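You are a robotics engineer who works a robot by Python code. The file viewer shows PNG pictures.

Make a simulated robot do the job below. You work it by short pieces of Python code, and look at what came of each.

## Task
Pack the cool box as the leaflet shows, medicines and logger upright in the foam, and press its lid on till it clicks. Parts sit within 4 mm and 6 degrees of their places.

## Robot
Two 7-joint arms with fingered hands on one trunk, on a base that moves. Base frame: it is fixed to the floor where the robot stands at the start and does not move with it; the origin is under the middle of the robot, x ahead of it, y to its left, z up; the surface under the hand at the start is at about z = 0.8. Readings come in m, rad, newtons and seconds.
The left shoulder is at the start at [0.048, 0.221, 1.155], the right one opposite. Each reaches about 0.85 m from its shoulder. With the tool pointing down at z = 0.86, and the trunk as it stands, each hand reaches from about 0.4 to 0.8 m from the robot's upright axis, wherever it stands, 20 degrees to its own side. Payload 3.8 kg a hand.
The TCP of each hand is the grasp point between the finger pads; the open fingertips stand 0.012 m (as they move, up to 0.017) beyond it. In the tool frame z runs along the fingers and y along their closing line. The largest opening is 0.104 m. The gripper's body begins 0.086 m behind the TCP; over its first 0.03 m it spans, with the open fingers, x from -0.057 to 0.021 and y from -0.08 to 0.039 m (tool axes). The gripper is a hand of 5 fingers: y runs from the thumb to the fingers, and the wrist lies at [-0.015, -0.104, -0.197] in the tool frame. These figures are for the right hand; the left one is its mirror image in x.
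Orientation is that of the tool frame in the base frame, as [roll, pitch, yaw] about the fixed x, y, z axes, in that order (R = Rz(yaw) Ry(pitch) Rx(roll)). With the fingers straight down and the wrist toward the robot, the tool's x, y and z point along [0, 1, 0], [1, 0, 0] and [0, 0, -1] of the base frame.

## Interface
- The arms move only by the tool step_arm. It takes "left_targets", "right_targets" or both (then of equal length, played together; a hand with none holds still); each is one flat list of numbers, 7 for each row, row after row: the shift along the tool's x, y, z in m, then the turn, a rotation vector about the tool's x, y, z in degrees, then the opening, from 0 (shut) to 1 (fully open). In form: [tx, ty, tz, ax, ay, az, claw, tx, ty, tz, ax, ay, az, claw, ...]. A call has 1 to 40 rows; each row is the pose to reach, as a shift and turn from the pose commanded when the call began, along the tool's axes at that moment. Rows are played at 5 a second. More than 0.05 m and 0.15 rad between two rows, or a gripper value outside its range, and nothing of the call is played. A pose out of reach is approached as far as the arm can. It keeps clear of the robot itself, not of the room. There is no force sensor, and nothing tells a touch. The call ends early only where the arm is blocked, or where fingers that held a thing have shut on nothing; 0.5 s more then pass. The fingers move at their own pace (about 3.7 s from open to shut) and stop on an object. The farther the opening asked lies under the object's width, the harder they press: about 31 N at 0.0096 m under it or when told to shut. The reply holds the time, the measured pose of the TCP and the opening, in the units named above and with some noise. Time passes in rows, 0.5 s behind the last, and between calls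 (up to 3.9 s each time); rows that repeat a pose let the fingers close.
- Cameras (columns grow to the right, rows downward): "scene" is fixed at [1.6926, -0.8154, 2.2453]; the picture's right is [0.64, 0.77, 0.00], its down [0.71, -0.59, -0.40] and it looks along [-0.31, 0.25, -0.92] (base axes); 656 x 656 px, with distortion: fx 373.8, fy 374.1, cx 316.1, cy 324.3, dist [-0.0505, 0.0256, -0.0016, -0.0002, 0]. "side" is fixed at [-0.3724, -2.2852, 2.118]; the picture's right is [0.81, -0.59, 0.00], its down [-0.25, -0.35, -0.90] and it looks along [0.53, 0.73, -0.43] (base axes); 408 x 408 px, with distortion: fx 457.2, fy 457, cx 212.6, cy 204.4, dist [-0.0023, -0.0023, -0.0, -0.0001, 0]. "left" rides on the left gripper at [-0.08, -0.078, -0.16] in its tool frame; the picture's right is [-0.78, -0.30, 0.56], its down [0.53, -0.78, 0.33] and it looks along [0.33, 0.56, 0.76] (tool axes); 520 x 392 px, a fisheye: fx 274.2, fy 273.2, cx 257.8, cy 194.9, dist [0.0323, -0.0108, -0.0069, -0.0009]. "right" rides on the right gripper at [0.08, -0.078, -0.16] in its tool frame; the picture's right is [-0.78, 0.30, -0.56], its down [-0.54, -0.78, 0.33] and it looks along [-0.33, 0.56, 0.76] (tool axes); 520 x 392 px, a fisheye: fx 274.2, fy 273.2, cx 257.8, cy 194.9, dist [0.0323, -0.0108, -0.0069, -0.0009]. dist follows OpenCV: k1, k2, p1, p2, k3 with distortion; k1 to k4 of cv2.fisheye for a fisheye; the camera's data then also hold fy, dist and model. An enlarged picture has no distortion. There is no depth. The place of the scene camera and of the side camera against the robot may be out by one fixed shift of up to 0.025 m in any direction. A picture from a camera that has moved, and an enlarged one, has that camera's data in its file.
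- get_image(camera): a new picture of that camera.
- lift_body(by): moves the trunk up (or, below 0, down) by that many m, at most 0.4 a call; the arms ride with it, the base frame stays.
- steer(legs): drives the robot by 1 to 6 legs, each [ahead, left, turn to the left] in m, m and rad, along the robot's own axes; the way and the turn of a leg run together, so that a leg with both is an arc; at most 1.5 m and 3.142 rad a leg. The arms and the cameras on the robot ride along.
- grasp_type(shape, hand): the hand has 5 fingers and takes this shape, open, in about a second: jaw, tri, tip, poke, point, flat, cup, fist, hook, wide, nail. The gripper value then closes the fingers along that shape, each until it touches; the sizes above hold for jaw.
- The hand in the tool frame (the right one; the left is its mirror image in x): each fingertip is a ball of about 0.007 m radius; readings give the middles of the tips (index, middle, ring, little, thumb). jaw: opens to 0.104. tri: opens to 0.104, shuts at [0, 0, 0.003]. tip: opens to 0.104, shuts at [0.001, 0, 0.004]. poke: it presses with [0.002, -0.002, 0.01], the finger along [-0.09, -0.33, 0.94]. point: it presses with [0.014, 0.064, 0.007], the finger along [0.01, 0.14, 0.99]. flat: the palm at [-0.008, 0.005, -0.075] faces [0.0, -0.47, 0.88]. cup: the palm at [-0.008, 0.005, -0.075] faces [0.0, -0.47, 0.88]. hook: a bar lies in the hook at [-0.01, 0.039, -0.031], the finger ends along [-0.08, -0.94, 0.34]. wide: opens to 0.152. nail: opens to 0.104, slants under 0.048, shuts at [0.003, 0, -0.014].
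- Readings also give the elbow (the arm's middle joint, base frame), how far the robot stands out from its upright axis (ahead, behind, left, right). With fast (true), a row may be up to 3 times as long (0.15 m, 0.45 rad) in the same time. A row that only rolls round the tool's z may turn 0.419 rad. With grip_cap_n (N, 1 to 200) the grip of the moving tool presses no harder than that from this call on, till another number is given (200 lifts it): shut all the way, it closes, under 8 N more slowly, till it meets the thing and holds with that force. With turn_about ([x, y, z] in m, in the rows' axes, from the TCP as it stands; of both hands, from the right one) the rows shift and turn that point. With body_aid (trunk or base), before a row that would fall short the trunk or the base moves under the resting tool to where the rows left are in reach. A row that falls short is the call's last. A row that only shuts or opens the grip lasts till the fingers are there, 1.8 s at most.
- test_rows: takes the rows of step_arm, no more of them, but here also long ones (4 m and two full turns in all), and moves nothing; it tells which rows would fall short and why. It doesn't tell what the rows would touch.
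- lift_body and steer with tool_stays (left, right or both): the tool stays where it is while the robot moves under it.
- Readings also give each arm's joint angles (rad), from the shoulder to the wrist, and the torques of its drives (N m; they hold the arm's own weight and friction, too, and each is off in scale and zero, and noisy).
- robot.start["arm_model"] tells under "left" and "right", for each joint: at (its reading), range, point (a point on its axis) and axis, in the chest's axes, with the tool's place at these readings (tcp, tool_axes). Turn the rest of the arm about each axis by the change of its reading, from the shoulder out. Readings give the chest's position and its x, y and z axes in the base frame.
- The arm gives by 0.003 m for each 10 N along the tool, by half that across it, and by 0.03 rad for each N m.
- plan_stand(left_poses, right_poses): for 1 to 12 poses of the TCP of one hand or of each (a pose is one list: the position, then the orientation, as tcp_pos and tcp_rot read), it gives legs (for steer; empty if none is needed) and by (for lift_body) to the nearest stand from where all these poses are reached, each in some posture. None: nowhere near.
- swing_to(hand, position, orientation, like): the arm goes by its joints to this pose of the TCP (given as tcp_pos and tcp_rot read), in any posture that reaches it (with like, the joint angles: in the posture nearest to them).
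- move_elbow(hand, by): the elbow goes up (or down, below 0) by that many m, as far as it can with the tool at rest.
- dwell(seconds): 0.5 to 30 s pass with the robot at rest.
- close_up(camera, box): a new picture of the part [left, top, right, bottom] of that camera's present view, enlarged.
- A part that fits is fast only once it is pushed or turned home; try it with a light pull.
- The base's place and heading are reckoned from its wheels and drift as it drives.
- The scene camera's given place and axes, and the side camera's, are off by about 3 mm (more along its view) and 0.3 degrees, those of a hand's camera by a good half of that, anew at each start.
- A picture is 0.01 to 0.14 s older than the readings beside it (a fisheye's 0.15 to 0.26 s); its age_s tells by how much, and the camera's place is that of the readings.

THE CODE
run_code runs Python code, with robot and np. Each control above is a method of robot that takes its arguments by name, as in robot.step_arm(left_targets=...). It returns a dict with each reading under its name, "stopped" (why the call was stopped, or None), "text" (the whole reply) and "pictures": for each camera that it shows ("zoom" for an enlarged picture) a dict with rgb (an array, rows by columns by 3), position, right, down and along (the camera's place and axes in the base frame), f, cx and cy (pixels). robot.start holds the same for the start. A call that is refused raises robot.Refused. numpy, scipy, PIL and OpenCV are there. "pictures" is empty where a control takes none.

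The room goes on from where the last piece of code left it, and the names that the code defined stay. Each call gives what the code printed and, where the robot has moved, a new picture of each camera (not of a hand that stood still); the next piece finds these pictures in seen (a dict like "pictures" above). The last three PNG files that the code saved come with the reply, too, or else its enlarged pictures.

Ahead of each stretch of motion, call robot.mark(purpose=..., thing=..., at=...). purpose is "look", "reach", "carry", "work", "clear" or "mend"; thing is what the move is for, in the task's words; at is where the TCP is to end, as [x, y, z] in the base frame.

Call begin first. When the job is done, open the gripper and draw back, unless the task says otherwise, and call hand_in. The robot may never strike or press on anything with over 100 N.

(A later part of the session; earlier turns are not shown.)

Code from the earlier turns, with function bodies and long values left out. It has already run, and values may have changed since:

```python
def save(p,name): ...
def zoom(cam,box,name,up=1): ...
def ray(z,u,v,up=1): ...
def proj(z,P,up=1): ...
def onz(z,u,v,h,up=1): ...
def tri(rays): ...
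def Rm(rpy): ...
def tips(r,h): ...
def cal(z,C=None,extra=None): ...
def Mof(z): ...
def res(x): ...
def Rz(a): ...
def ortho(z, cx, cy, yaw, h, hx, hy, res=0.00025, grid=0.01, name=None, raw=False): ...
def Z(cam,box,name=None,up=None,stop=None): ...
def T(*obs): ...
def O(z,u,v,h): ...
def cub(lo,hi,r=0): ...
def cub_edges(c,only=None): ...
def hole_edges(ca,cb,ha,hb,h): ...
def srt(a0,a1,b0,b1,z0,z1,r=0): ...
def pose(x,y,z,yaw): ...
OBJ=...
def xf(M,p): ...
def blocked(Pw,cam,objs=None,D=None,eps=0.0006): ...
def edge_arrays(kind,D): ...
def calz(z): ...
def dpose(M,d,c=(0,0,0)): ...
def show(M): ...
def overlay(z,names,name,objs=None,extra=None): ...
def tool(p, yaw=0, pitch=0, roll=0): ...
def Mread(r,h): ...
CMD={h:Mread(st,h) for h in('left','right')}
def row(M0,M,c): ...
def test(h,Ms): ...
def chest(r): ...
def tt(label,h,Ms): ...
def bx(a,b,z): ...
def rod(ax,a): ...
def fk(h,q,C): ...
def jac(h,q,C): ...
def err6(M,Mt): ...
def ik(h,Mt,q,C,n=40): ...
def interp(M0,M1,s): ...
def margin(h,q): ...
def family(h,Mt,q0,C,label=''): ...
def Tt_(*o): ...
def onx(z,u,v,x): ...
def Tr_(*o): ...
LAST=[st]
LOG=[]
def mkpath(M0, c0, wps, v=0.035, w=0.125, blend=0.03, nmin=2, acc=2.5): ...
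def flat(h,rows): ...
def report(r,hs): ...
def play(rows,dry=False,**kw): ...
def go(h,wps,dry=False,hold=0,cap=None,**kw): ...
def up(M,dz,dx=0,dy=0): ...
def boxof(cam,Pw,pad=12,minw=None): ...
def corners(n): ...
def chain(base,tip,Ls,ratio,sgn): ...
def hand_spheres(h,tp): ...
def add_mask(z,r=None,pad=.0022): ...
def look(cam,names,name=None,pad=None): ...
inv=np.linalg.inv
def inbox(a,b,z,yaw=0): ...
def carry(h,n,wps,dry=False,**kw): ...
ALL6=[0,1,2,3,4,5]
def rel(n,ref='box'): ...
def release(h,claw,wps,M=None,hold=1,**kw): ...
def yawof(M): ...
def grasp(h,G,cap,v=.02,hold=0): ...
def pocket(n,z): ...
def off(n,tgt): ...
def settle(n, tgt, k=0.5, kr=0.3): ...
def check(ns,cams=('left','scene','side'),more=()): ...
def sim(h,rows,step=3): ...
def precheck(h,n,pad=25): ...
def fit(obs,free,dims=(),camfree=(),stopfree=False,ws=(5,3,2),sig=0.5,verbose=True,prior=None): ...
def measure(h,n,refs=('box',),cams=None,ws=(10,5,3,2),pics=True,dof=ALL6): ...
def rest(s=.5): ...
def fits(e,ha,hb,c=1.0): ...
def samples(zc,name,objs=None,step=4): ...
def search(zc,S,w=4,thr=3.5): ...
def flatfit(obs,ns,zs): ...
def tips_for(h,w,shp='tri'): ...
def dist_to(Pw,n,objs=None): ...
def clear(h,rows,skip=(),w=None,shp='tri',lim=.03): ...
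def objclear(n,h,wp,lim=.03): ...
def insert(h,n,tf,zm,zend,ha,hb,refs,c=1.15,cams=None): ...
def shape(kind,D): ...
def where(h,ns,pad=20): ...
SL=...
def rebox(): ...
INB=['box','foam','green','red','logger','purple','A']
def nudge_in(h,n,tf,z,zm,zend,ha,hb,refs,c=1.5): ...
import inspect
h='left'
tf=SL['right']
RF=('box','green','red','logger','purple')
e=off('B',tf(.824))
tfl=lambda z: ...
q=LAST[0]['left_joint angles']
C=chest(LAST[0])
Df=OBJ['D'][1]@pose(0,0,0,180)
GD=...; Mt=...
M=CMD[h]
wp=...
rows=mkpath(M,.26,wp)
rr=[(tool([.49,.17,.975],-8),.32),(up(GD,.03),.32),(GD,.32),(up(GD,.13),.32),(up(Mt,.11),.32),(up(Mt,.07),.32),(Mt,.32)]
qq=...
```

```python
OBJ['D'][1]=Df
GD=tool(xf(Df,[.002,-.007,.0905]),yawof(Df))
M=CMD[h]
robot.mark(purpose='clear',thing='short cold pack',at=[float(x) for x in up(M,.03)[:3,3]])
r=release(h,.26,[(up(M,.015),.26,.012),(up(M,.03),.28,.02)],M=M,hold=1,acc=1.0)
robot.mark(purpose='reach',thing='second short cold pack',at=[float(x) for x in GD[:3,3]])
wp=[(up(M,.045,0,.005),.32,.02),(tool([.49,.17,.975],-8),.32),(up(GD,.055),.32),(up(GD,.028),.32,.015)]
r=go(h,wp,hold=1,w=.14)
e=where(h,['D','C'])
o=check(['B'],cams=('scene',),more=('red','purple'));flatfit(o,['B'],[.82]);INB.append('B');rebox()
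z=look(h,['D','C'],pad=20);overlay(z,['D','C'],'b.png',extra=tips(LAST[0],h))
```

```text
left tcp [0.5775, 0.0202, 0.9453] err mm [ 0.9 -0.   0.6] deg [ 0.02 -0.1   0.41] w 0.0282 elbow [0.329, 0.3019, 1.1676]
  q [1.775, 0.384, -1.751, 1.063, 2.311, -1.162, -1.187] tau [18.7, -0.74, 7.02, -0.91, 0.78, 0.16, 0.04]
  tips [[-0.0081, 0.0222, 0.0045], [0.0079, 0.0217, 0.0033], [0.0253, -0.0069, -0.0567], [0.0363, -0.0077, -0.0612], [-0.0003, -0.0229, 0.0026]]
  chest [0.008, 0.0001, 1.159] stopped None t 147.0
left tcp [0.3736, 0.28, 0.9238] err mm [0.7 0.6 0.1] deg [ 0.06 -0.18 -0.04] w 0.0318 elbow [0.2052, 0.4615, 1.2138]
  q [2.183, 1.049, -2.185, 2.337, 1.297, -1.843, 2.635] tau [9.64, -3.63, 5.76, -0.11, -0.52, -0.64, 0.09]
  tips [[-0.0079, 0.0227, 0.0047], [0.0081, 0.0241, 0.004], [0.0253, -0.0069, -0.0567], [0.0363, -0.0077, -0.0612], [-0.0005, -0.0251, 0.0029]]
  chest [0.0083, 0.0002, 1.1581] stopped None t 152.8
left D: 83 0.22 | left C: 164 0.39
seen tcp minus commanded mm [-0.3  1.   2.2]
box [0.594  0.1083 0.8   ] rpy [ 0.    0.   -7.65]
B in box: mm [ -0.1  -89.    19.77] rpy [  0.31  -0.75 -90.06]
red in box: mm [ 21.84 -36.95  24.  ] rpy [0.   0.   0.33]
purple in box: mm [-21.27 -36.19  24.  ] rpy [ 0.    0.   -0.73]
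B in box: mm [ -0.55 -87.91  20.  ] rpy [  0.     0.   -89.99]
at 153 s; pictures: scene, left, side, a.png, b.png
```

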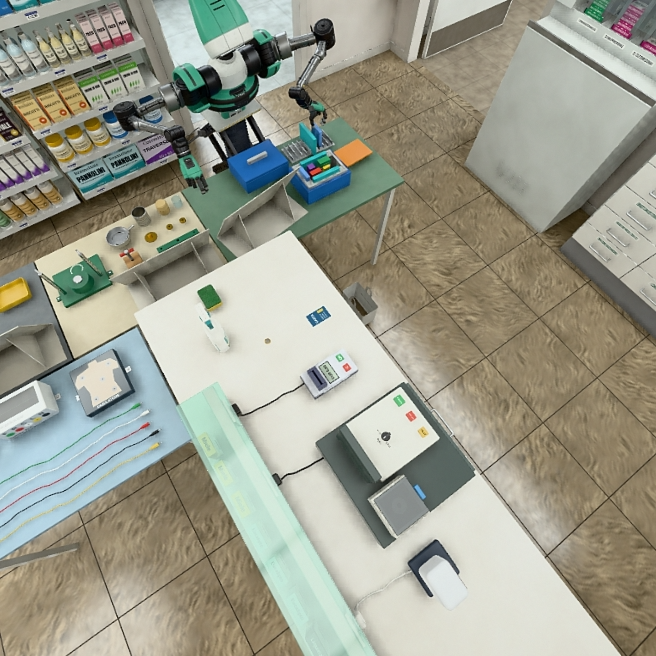

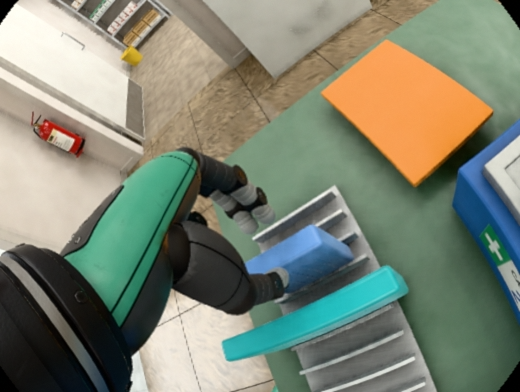

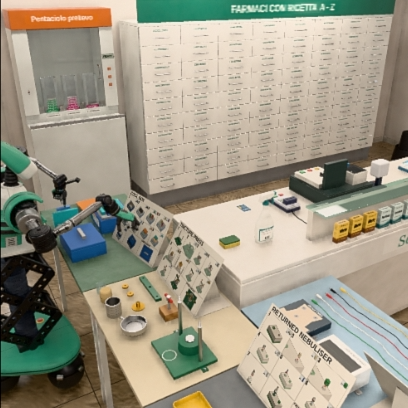

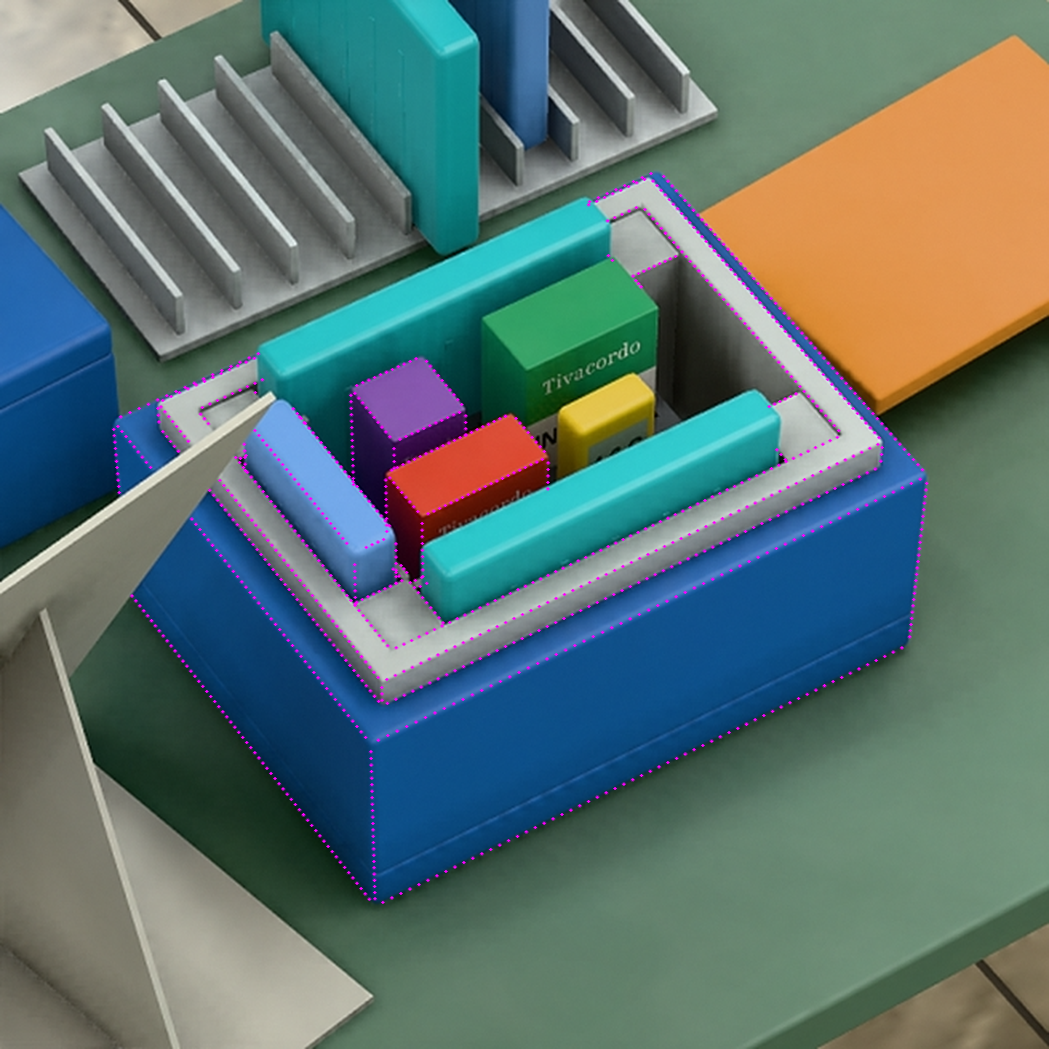

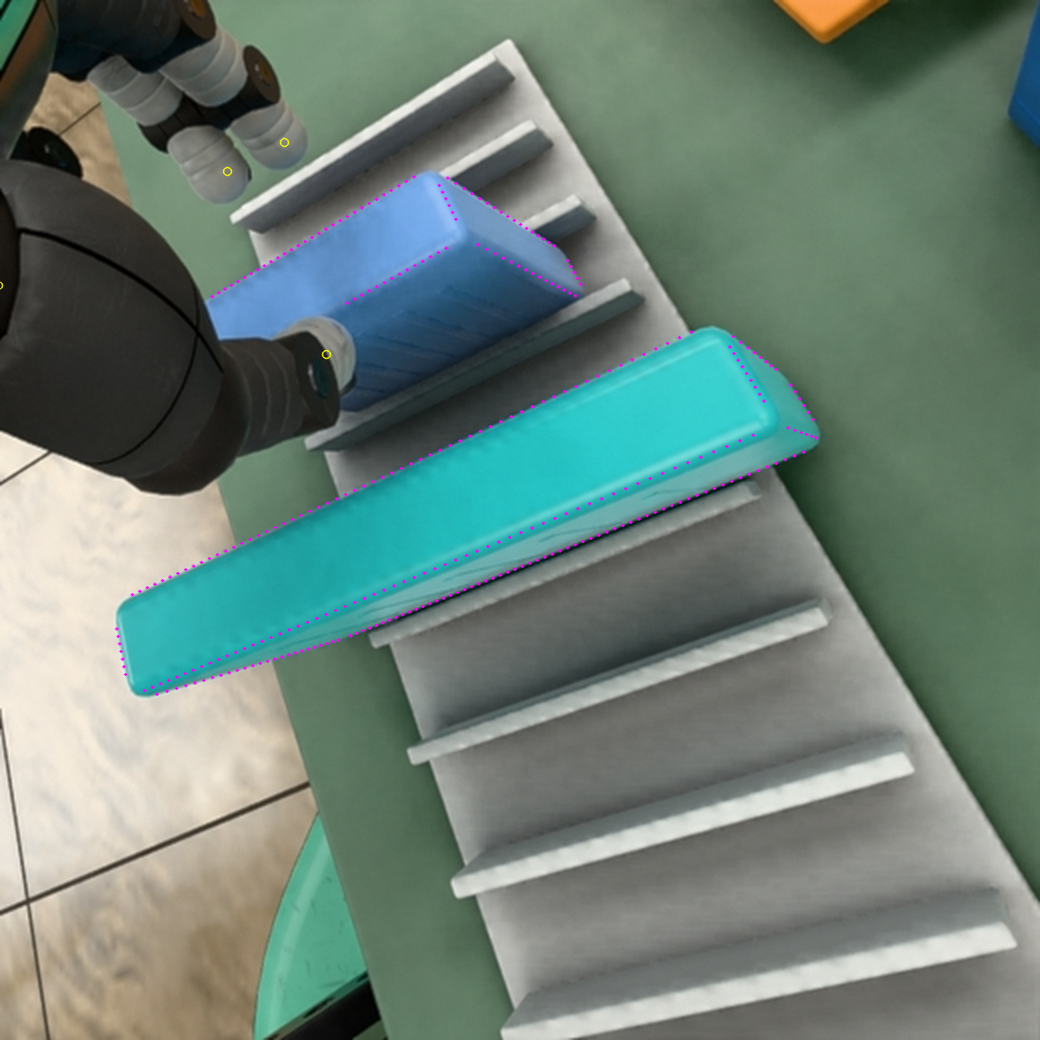

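```python
zd=look(h,['div','box'],pad=10);ZDIV=[(zd,['div','box'])]
G2=up(GD,-.0015,0,-.0004)
r=grasp(h,G2,22,hold=1)
D0=up(OBJ['D'][1],-.002,0,0);OBJ['D'][1]=D0
tf=SL['left']
wp=[(up(D0,.03),.02),(up(D0,.085,.02,.0),),(inbox(-.14,.10,.938,90),),(inbox(-.012,.0891,.935,90),.025),(tf(.924),.012),(tf(.910),.01)]
objclear('D',h,wp)
Gi=inv(D0)@CMD[h];rows=mkpath(CMD[h],0,[(a[0]@Gi,0)+tuple(a[1:]) for a in wp],v=.03)
clear(h,rows,skip=('D',),w=.018,lim=.06);carry(h,'D',wp,dry=True,v=.03)
```

```text
left tcp [0.3738, 0.2781, 0.8939] err mm [ 0.9 -0.9 -0.3] deg [ 0.06 -0.18 -0.04] w 0.0117 elbow [0.2151, 0.4566, 1.2072]
  q [2.11, 1.025, -2.213, 2.321, 1.23, -1.798, 2.676] tau [10.39, -2.88, 5.61, 0.01, -0.46, -0.68, 0.0]
  tips [[-0.0103, 0.0132, 0.0053], [0.0094, 0.0136, 0.0031], [0.0245, -0.0074, -0.0618], [0.0353, -0.0081, -0.0672], [0.0, -0.0164, 0.0025]]
  chest [0.0082, 0.0002, 1.1581] stopped None t 155.5
objclear 17 {'rack': (0.0004, 0), 'C': (0.0204, 6), 'E': (0.0104, 14), 'green': (0.0123, 16), 'A': (0.0098, 15), 'box': (0.0118, 16)}
clear {'C': (0.0084, 0, [0.0, -30.0, -15.0])}
18 rows: every row is in reach
at 155 s; pictures: scene, left, side, 594_zoom.png
```

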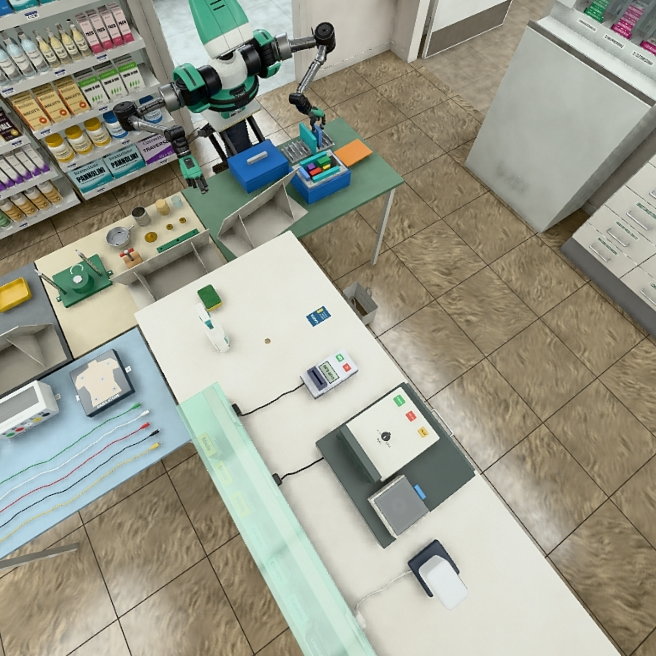

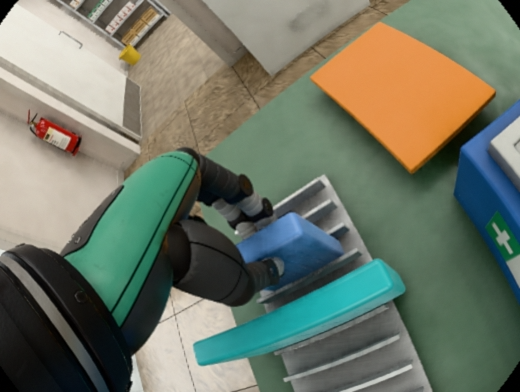

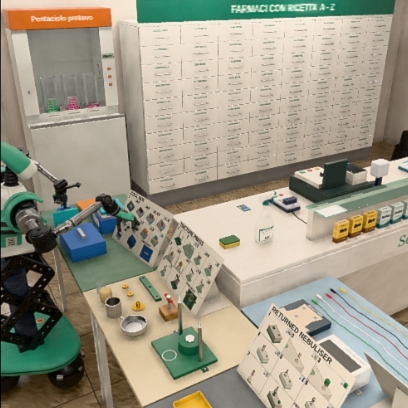

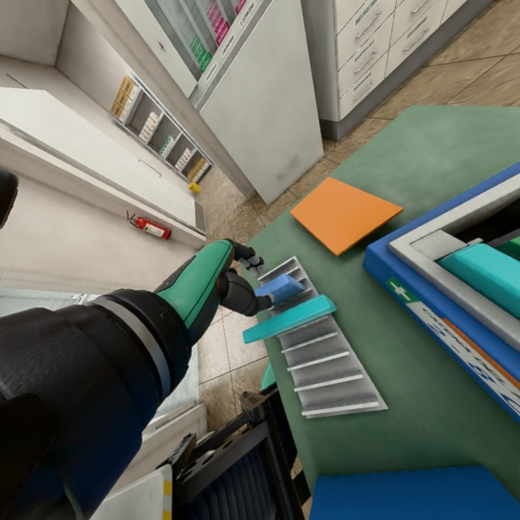

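```python
zd=look(h,['div'],pad=15);ZDIV=[(zd,['div'])]
robot.mark(purpose='carry',thing='second short cold pack',at=[float(x) for x in (tf(.824)@Gi)[:3,3]])
r=carry(h,'D',wp,hold=1,v=.03)
o=measure(h,'D',refs=RF,ws=(14,10,5,3,2));e=off('D',tf(.910))
```

```text
left tcp [0.6157, 0.197, 1.0013] err mm [ 2.6 -0.3  0.3] deg [ 0.03 -0.   -0.08] w 0.0107 elbow [0.322, 0.2829, 1.2413]
  q [2.065, 0.314, -2.058, 1.145, 1.499, -1.756, 2.138] tau [19.63, 0.26, 5.5, -2.77, -0.94, -0.43, 0.12]
  tips [[-0.0101, 0.0121, 0.005], [0.0087, 0.0143, 0.0043], [0.0246, -0.004, -0.0643], [0.0379, -0.0048, -0.0704], [0.0009, -0.0159, 0.0029]]
  chest [0.0085, 0.0003, 1.1581] stopped None t 159.4
left D: 119 0.22 | left box: 150 0.19 | left green: 104 0.35 | left logger: 75 1.59 | left box: 523 0.21 | left green: 60 0.26 | left red: 90 0.16 | left logger: 34 0.58 | left purple: 54 0.11 | scene D: 94 0.21 | scene box: 786 0.28 | scene green: 95 0.23 | scene red: 68 0.13 | scene logger: 41 0.49 | scene purple: 59 0.12
D [0.6066 0.1979 0.9107] rpy [-0.54  0.13 77.2 ] sd [0.12 0.13 0.29 0.1  0.13 0.13]
OFF D [ 1.32 -0.47  0.7  -0.54  0.13 -5.17]
at 159 s; pictures: scene, left, side, a.png, b.png
```

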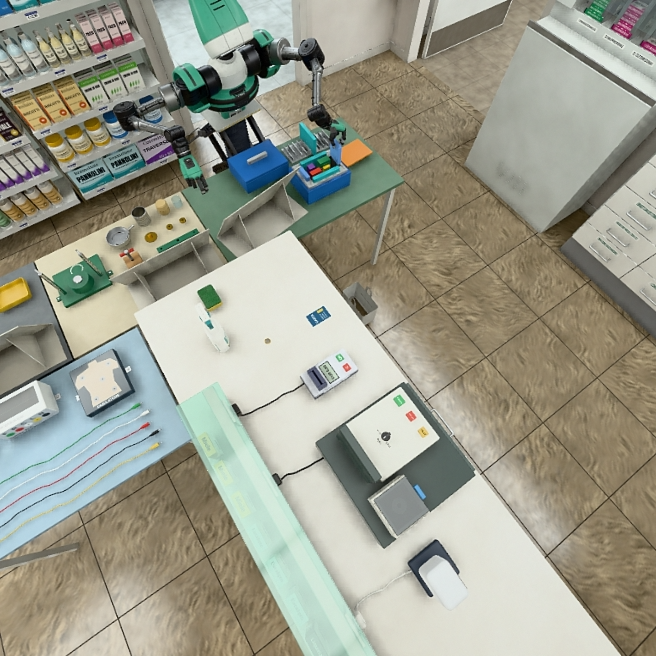

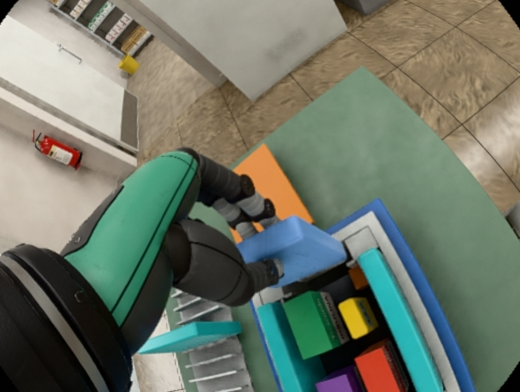

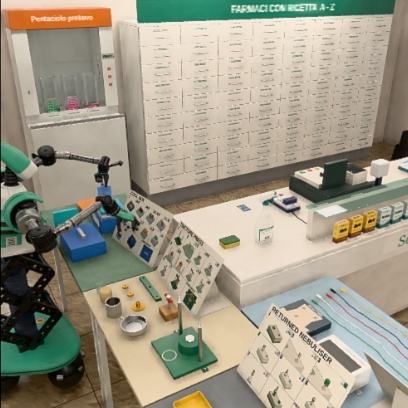

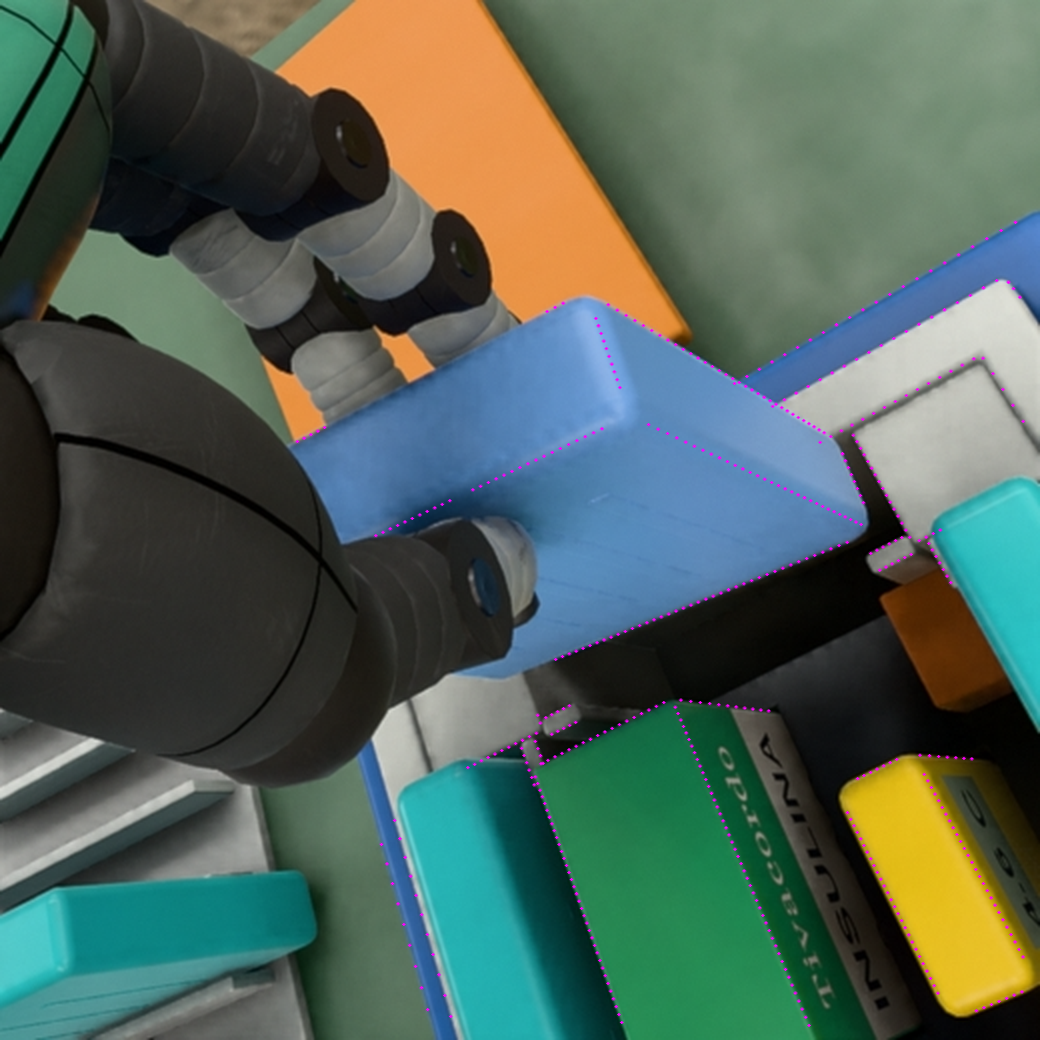

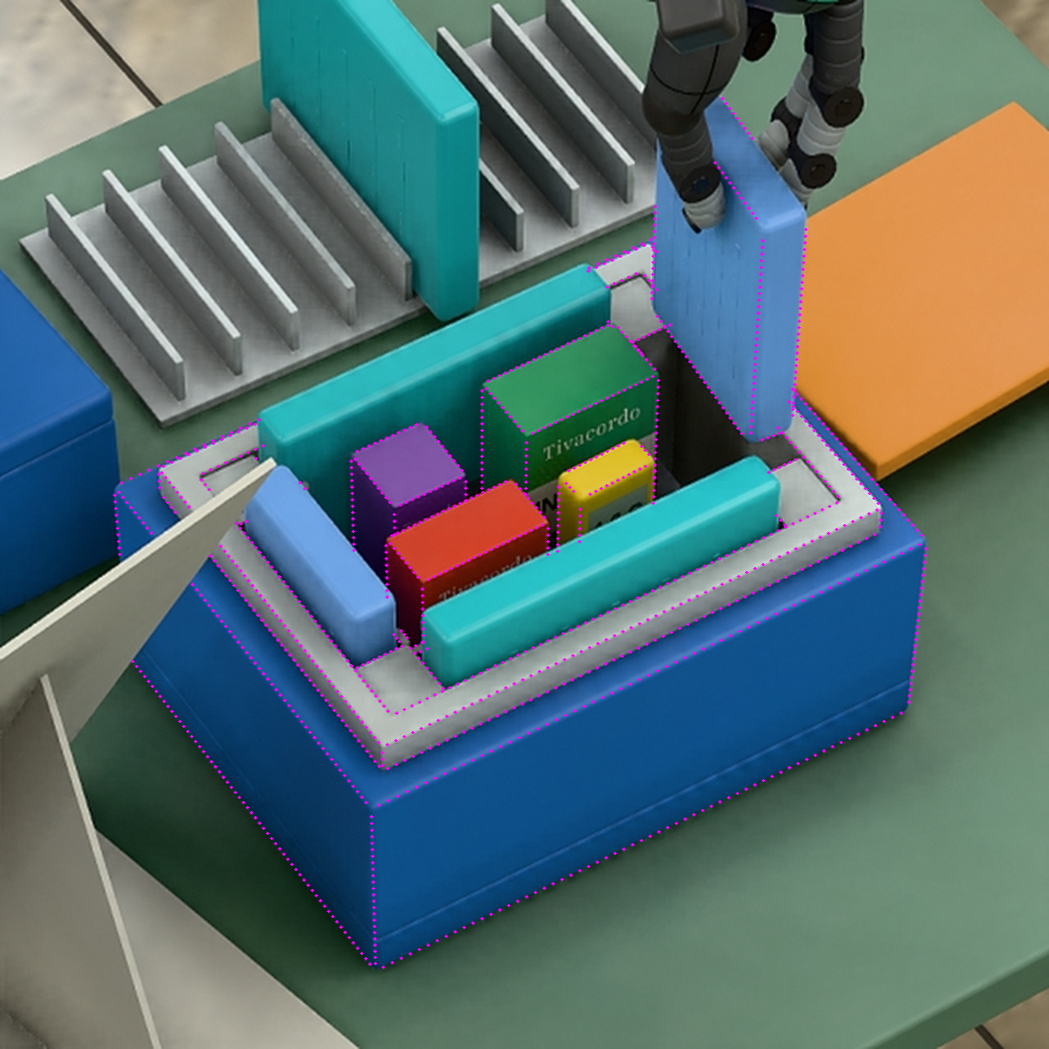

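```python
settle('D',tf(.910),.9,.95)
r=carry(h,'D',[(tf(.9025),.006)],acc=2,hold=1)
o=measure(h,'D',refs=RF);e=off('D',tf(.9025))
assert fits(e,.010,.041,1.3),'not lined up'
settle('D',tf(.9025),.7,.3)
r=carry(h,'D',[(tf(.900),.003),(tf(.888),.005)],acc=1.2)
o=measure(h,'D',refs=RF);e=off('D',tf(.888))
assert e[2]<2.2 and np.abs(e[3:5]).max()<2.2,'caught'
settle('D',tf(.888),.4,.3);OBJ['D'][1][2,3]=.888
r=carry(h,'D',[(tf(.824),.014)],acc=1.5)
o=measure(h,'D',refs=RF);e=off('D',tf(.824))
clear(h,[(CMD[h],.26)],skip=('D',))
```

```text
left tcp [0.6138, 0.1959, 0.9925] err mm [ 0.4 -0.5 -0.2] deg [ 0.2  -0.05 -0.01] w 0.0099 elbow [0.3251, 0.274, 1.2331]
  q [2.028, 0.272, -2.054, 1.066, 1.518, -1.796, 2.187] tau [19.69, 0.28, 4.93, -2.59, -0.86, -0.52, 0.05]
  tips [[-0.0118, 0.0121, 0.0039], [0.0091, 0.0132, 0.0035], [0.0246, -0.004, -0.0643], [0.0379, -0.0048, -0.0704], [-0.0018, -0.016, 0.0045]]
  chest [0.0085, 0.0002, 1.1581] stopped None t 160.7
left D: 76 0.41 | left box: 134 0.23 | left green: 101 0.52 | left logger: 44 1.14 | left box: 433 0.21 | left green: 69 0.28 | left red: 106 0.22 | left logger: 40 0.68 | left purple: 61 0.18 | scene D: 106 0.73 | scene box: 769 0.32 | scene green: 94 0.25 | scene red: 68 0.16 | scene logger: 40 0.48 | scene purple: 59 0.13
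D [0.6061 0.1979 0.8993] rpy [ 0.04 -0.76 87.39] sd [0.16 0.21 0.35 0.13 0.13 0.22]
OFF D [ 1.31  0.03 -3.19  0.04 -0.76  5.02]
Traceback (most recent call last):
  File "code76", line 4, in <module>
    assert fits(e,.010,.041,1.3),'not lined up'
           ~~~~^^^^^^^^^^^^^^^^^
AssertionError: not lined up
at 161 s; pictures: scene, left, side, a.png, b.png
```

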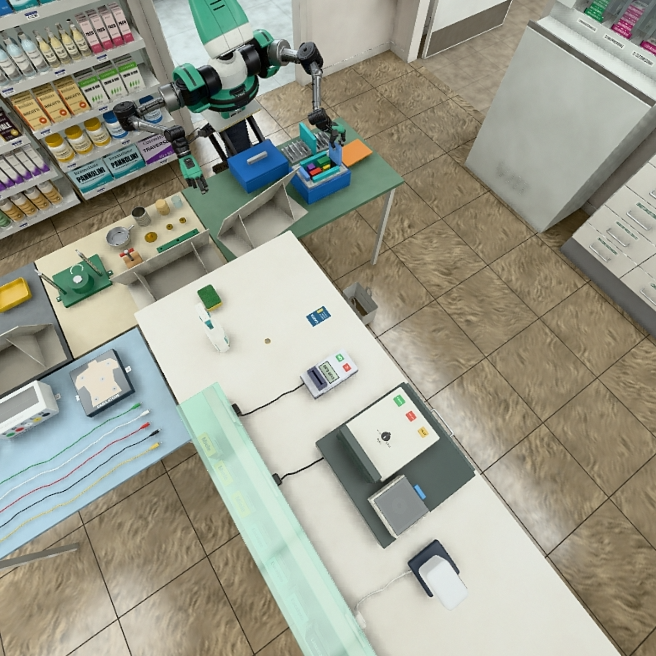

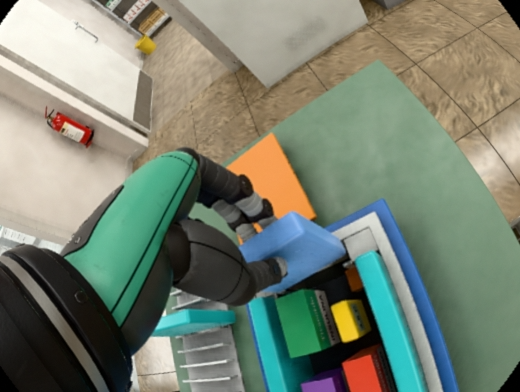

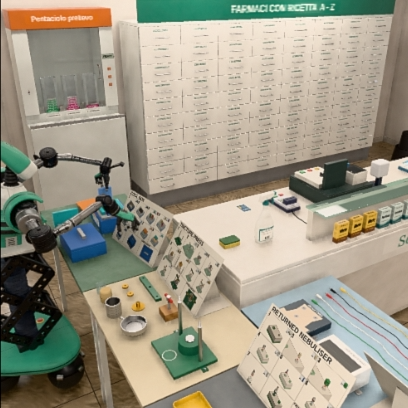

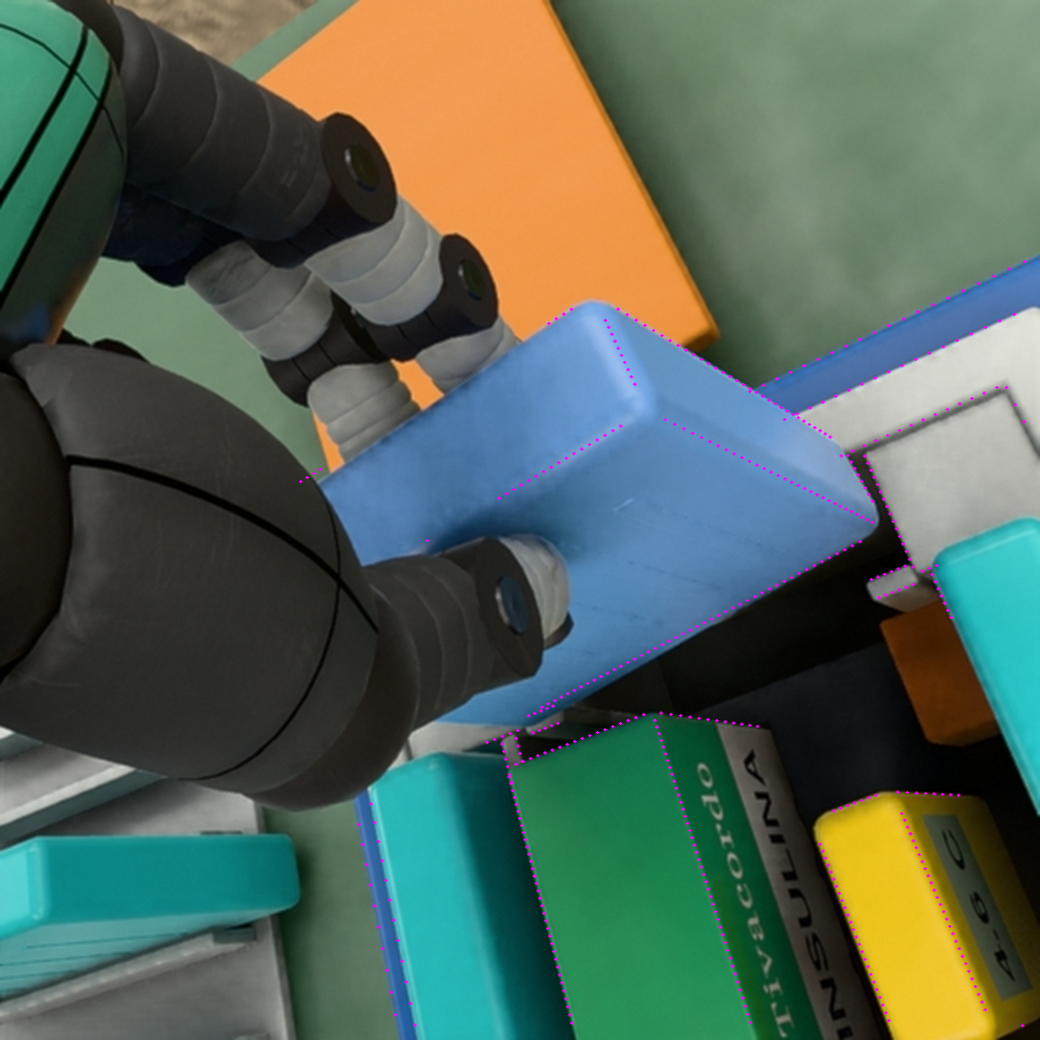

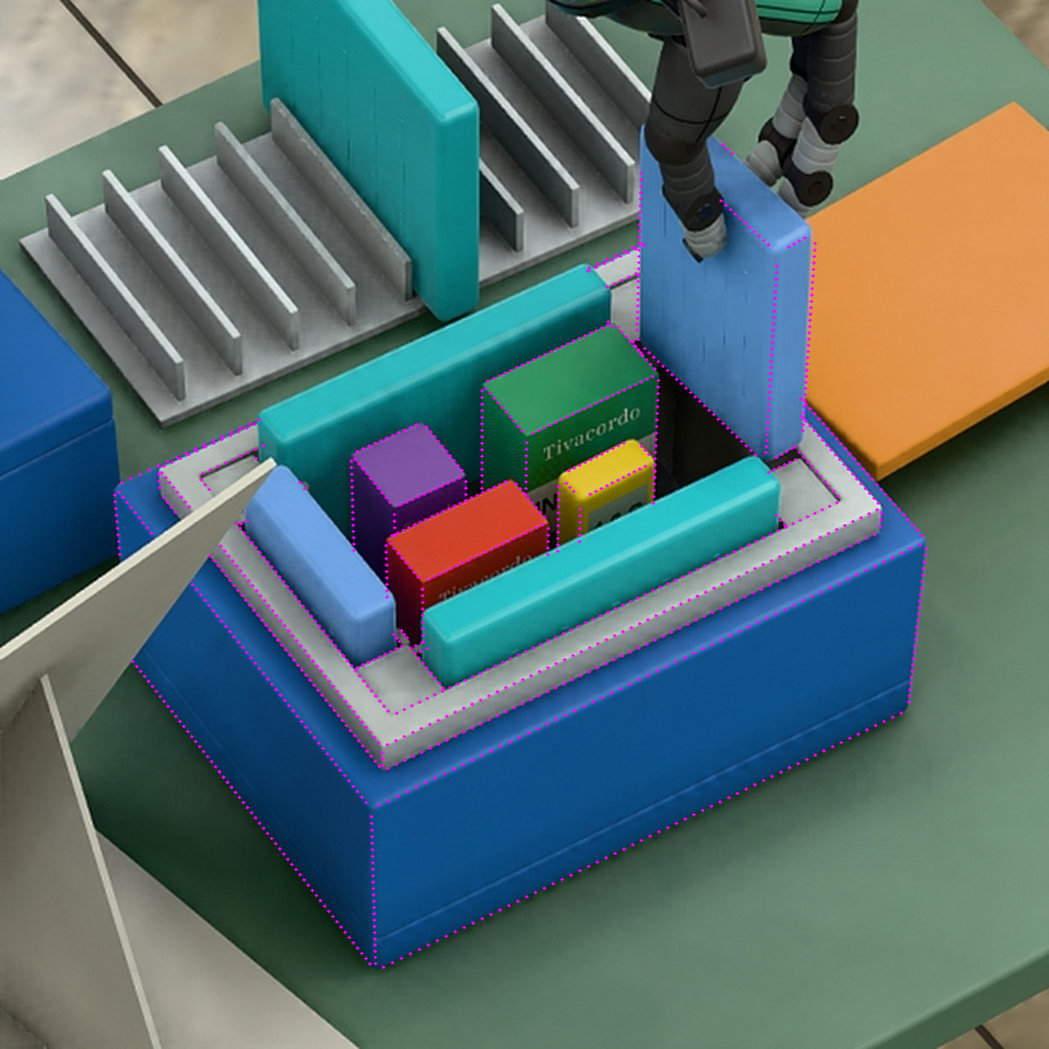

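```python
for k in range(2):
    o=measure(h,'D',refs=RF,ws=(14,10,5,3,2));e=off('D',tf(.9025))
rr=robot.get_image(camera='left');print(rr['text'][:900])
```

```text
left D: 82 0.51 | left box: 123 0.22 | left green: 102 0.50 | left logger: 46 1.10 | left box: 422 0.19 | left green: 69 0.30 | left red: 107 0.23 | left logger: 40 0.70 | left purple: 63 0.15 | scene D: 108 0.57 | scene box: 770 0.35 | scene green: 95 0.23 | scene red: 68 0.15 | scene logger: 43 0.51 | scene purple: 57 0.13
D [0.6062 0.1982 0.8993] rpy [-0.01 -0.83 86.94] sd [0.17 0.21 0.35 0.12 0.13 0.22]
OFF D [ 1.61 -0.02 -3.19 -0.01 -0.83  4.57]
left D: 77 0.50 | left box: 121 0.23 | left green: 101 0.46 | left logger: 42 1.14 | left box: 423 0.20 | left green: 69 0.28 | left red: 105 0.23 | left logger: 40 0.66 | left purple: 63 0.17 | scene D: 101 0.54 | scene box: 771 0.36 | scene green: 95 0.23 | scene red: 68 0.15 | scene logger: 43 0.50 | scene purple: 57 0.12
D [0.6062 0.1982 0.8993] rpy [-0.03 -0.74 86.81] sd [0.17 0.21 0.36 0.12 0.13 0.23]
OFF D [ 1.62 -0.02 -3.18 -0.03 -0.74  4.44]
taken
at 161 s; pictures: a.png, b.png
```

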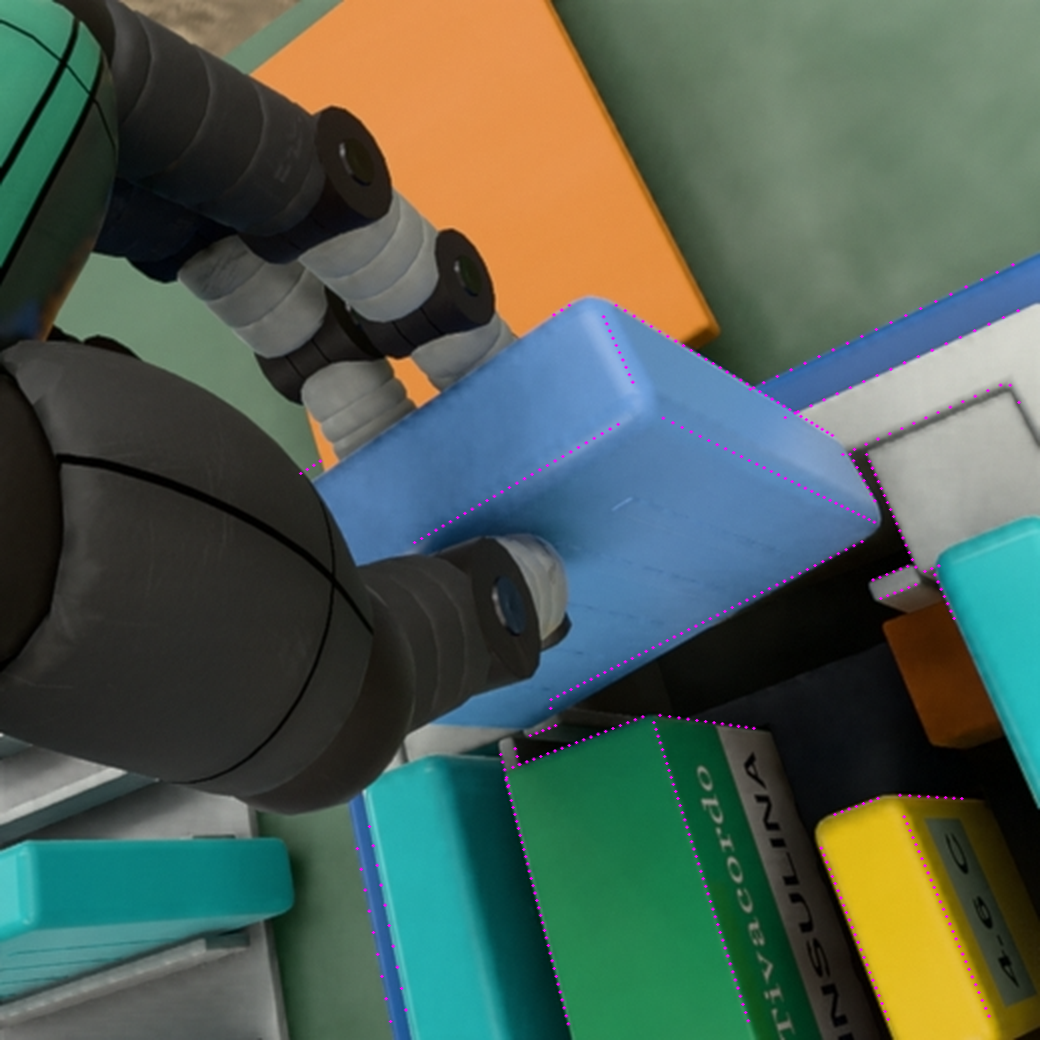

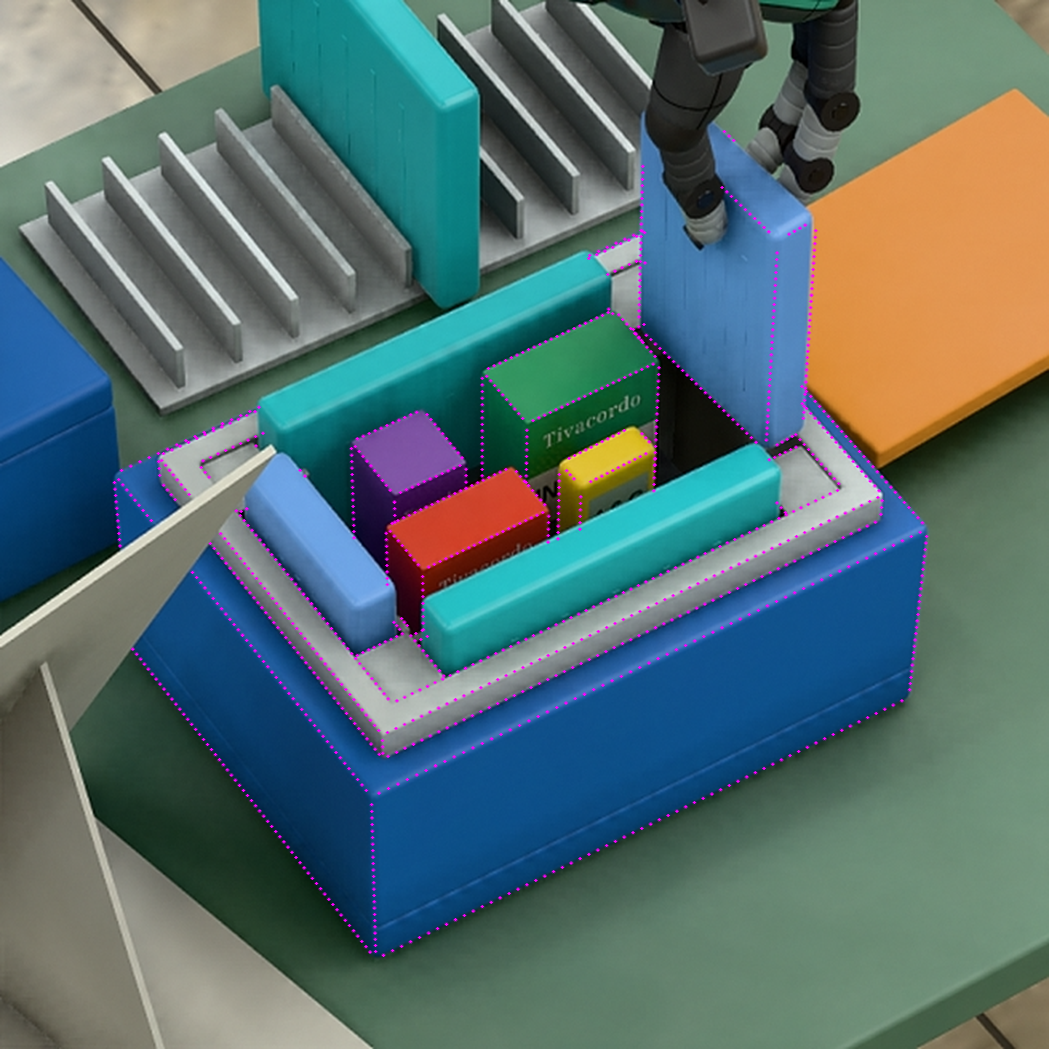

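```python
for y0 in (6,8,10):
    OBJ['D'][1]=tf(.901)@pose(0,0,0,y0)
    fit(o,{'D':ALL6},stopfree=True,ws=(10,5,3,2));e=off('D',tf(.9025))
overlay(o[0][0],o[0][1],'a.png',extra=tips(LAST[0],h));overlay(o[2][0],o[2][1],'b.png')
for s,cm,rr in LOG[-12:]:
    print(s,rr.get('time'),[k for k in rr if 'tip' in k and 'left' in k][:1],np.round(np.array(rr[[k for k in rr if 'tip' in k and 'left' in k][0]]),4).tolist() if 0 else '')
```

```text
left D: 77 0.50 | left box: 121 0.23 | left green: 101 0.46 | left logger: 42 1.14 | left box: 423 0.20 | left green: 69 0.28 | left red: 105 0.23 | left logger: 40 0.66 | left purple: 63 0.17 | scene D: 100 0.54 | scene box: 771 0.36 | scene green: 95 0.23 | scene red: 68 0.15 | scene logger: 43 0.50 | scene purple: 57 0.12
D [0.6062 0.1982 0.8993] rpy [-0.03 -0.74 86.82] sd [0.17 0.21 0.36 0.12 0.13 0.23]
OFF D [ 1.62 -0.02 -3.18 -0.03 -0.74  4.45]
left D: 77 0.50 | left box: 121 0.23 | left green: 101 0.46 | left logger: 42 1.14 | left box: 423 0.20 | left green: 69 0.28 | left red: 105 0.23 | left logger: 40 0.66 | left purple: 63 0.17 | scene D: 100 0.54 | scene box: 771 0.36 | scene green: 95 0.23 | scene red: 68 0.15 | scene logger: 43 0.50 | scene purple: 57 0.12
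D [0.6062 0.1982 0.8993] rpy [-0.03 -0.74 86.82] sd [0.17 0.21 0.36 0.12 0.13 0.23]
OFF D [ 1.62 -0.02 -3.18 -0.03 -0.74  4.45]
left D: 77 0.50 | left box: 121 0.24 | left green: 101 0.46 | left logger: 42 1.14 | left box: 423 0.20 | left green: 69 0.28 | left red: 105 0.23 | left logger: 40 0.66 | left purple: 63 0.17 | scene D: 102 0.60 | scene box: 771 0.36 | scene green: 95 0.23 | scene red: 68 0.16 | scene logger: 43 0.50 | scene purple: 57 0.12
D [0.6062 0.1982 0.8993] rpy [-0.03 -0.72 86.76] sd [0.17 0.21 0.36 0.12 0.13 0.22]
OFF D [ 1.63 -0.02 -3.17 -0.03 -0.72  4.39]
56 None ['left_fingertips'] 
57 None ['left_fingertips'] 
58 None ['left_fingertips'] 
59 None ['left_fingertips'] 
60 None ['left_fingertips'] 
61 None ['left_fingertips'] 
62 None ['left_fingertips'] 
63 None ['left_fingertips'] 
64 None ['left_fingertips'] 
65 None ['left_fingertips'] 
66 None ['left_fingertips'] 
67 None ['left_fingertips']
at 161 s; pictures: a.png, b.png
```

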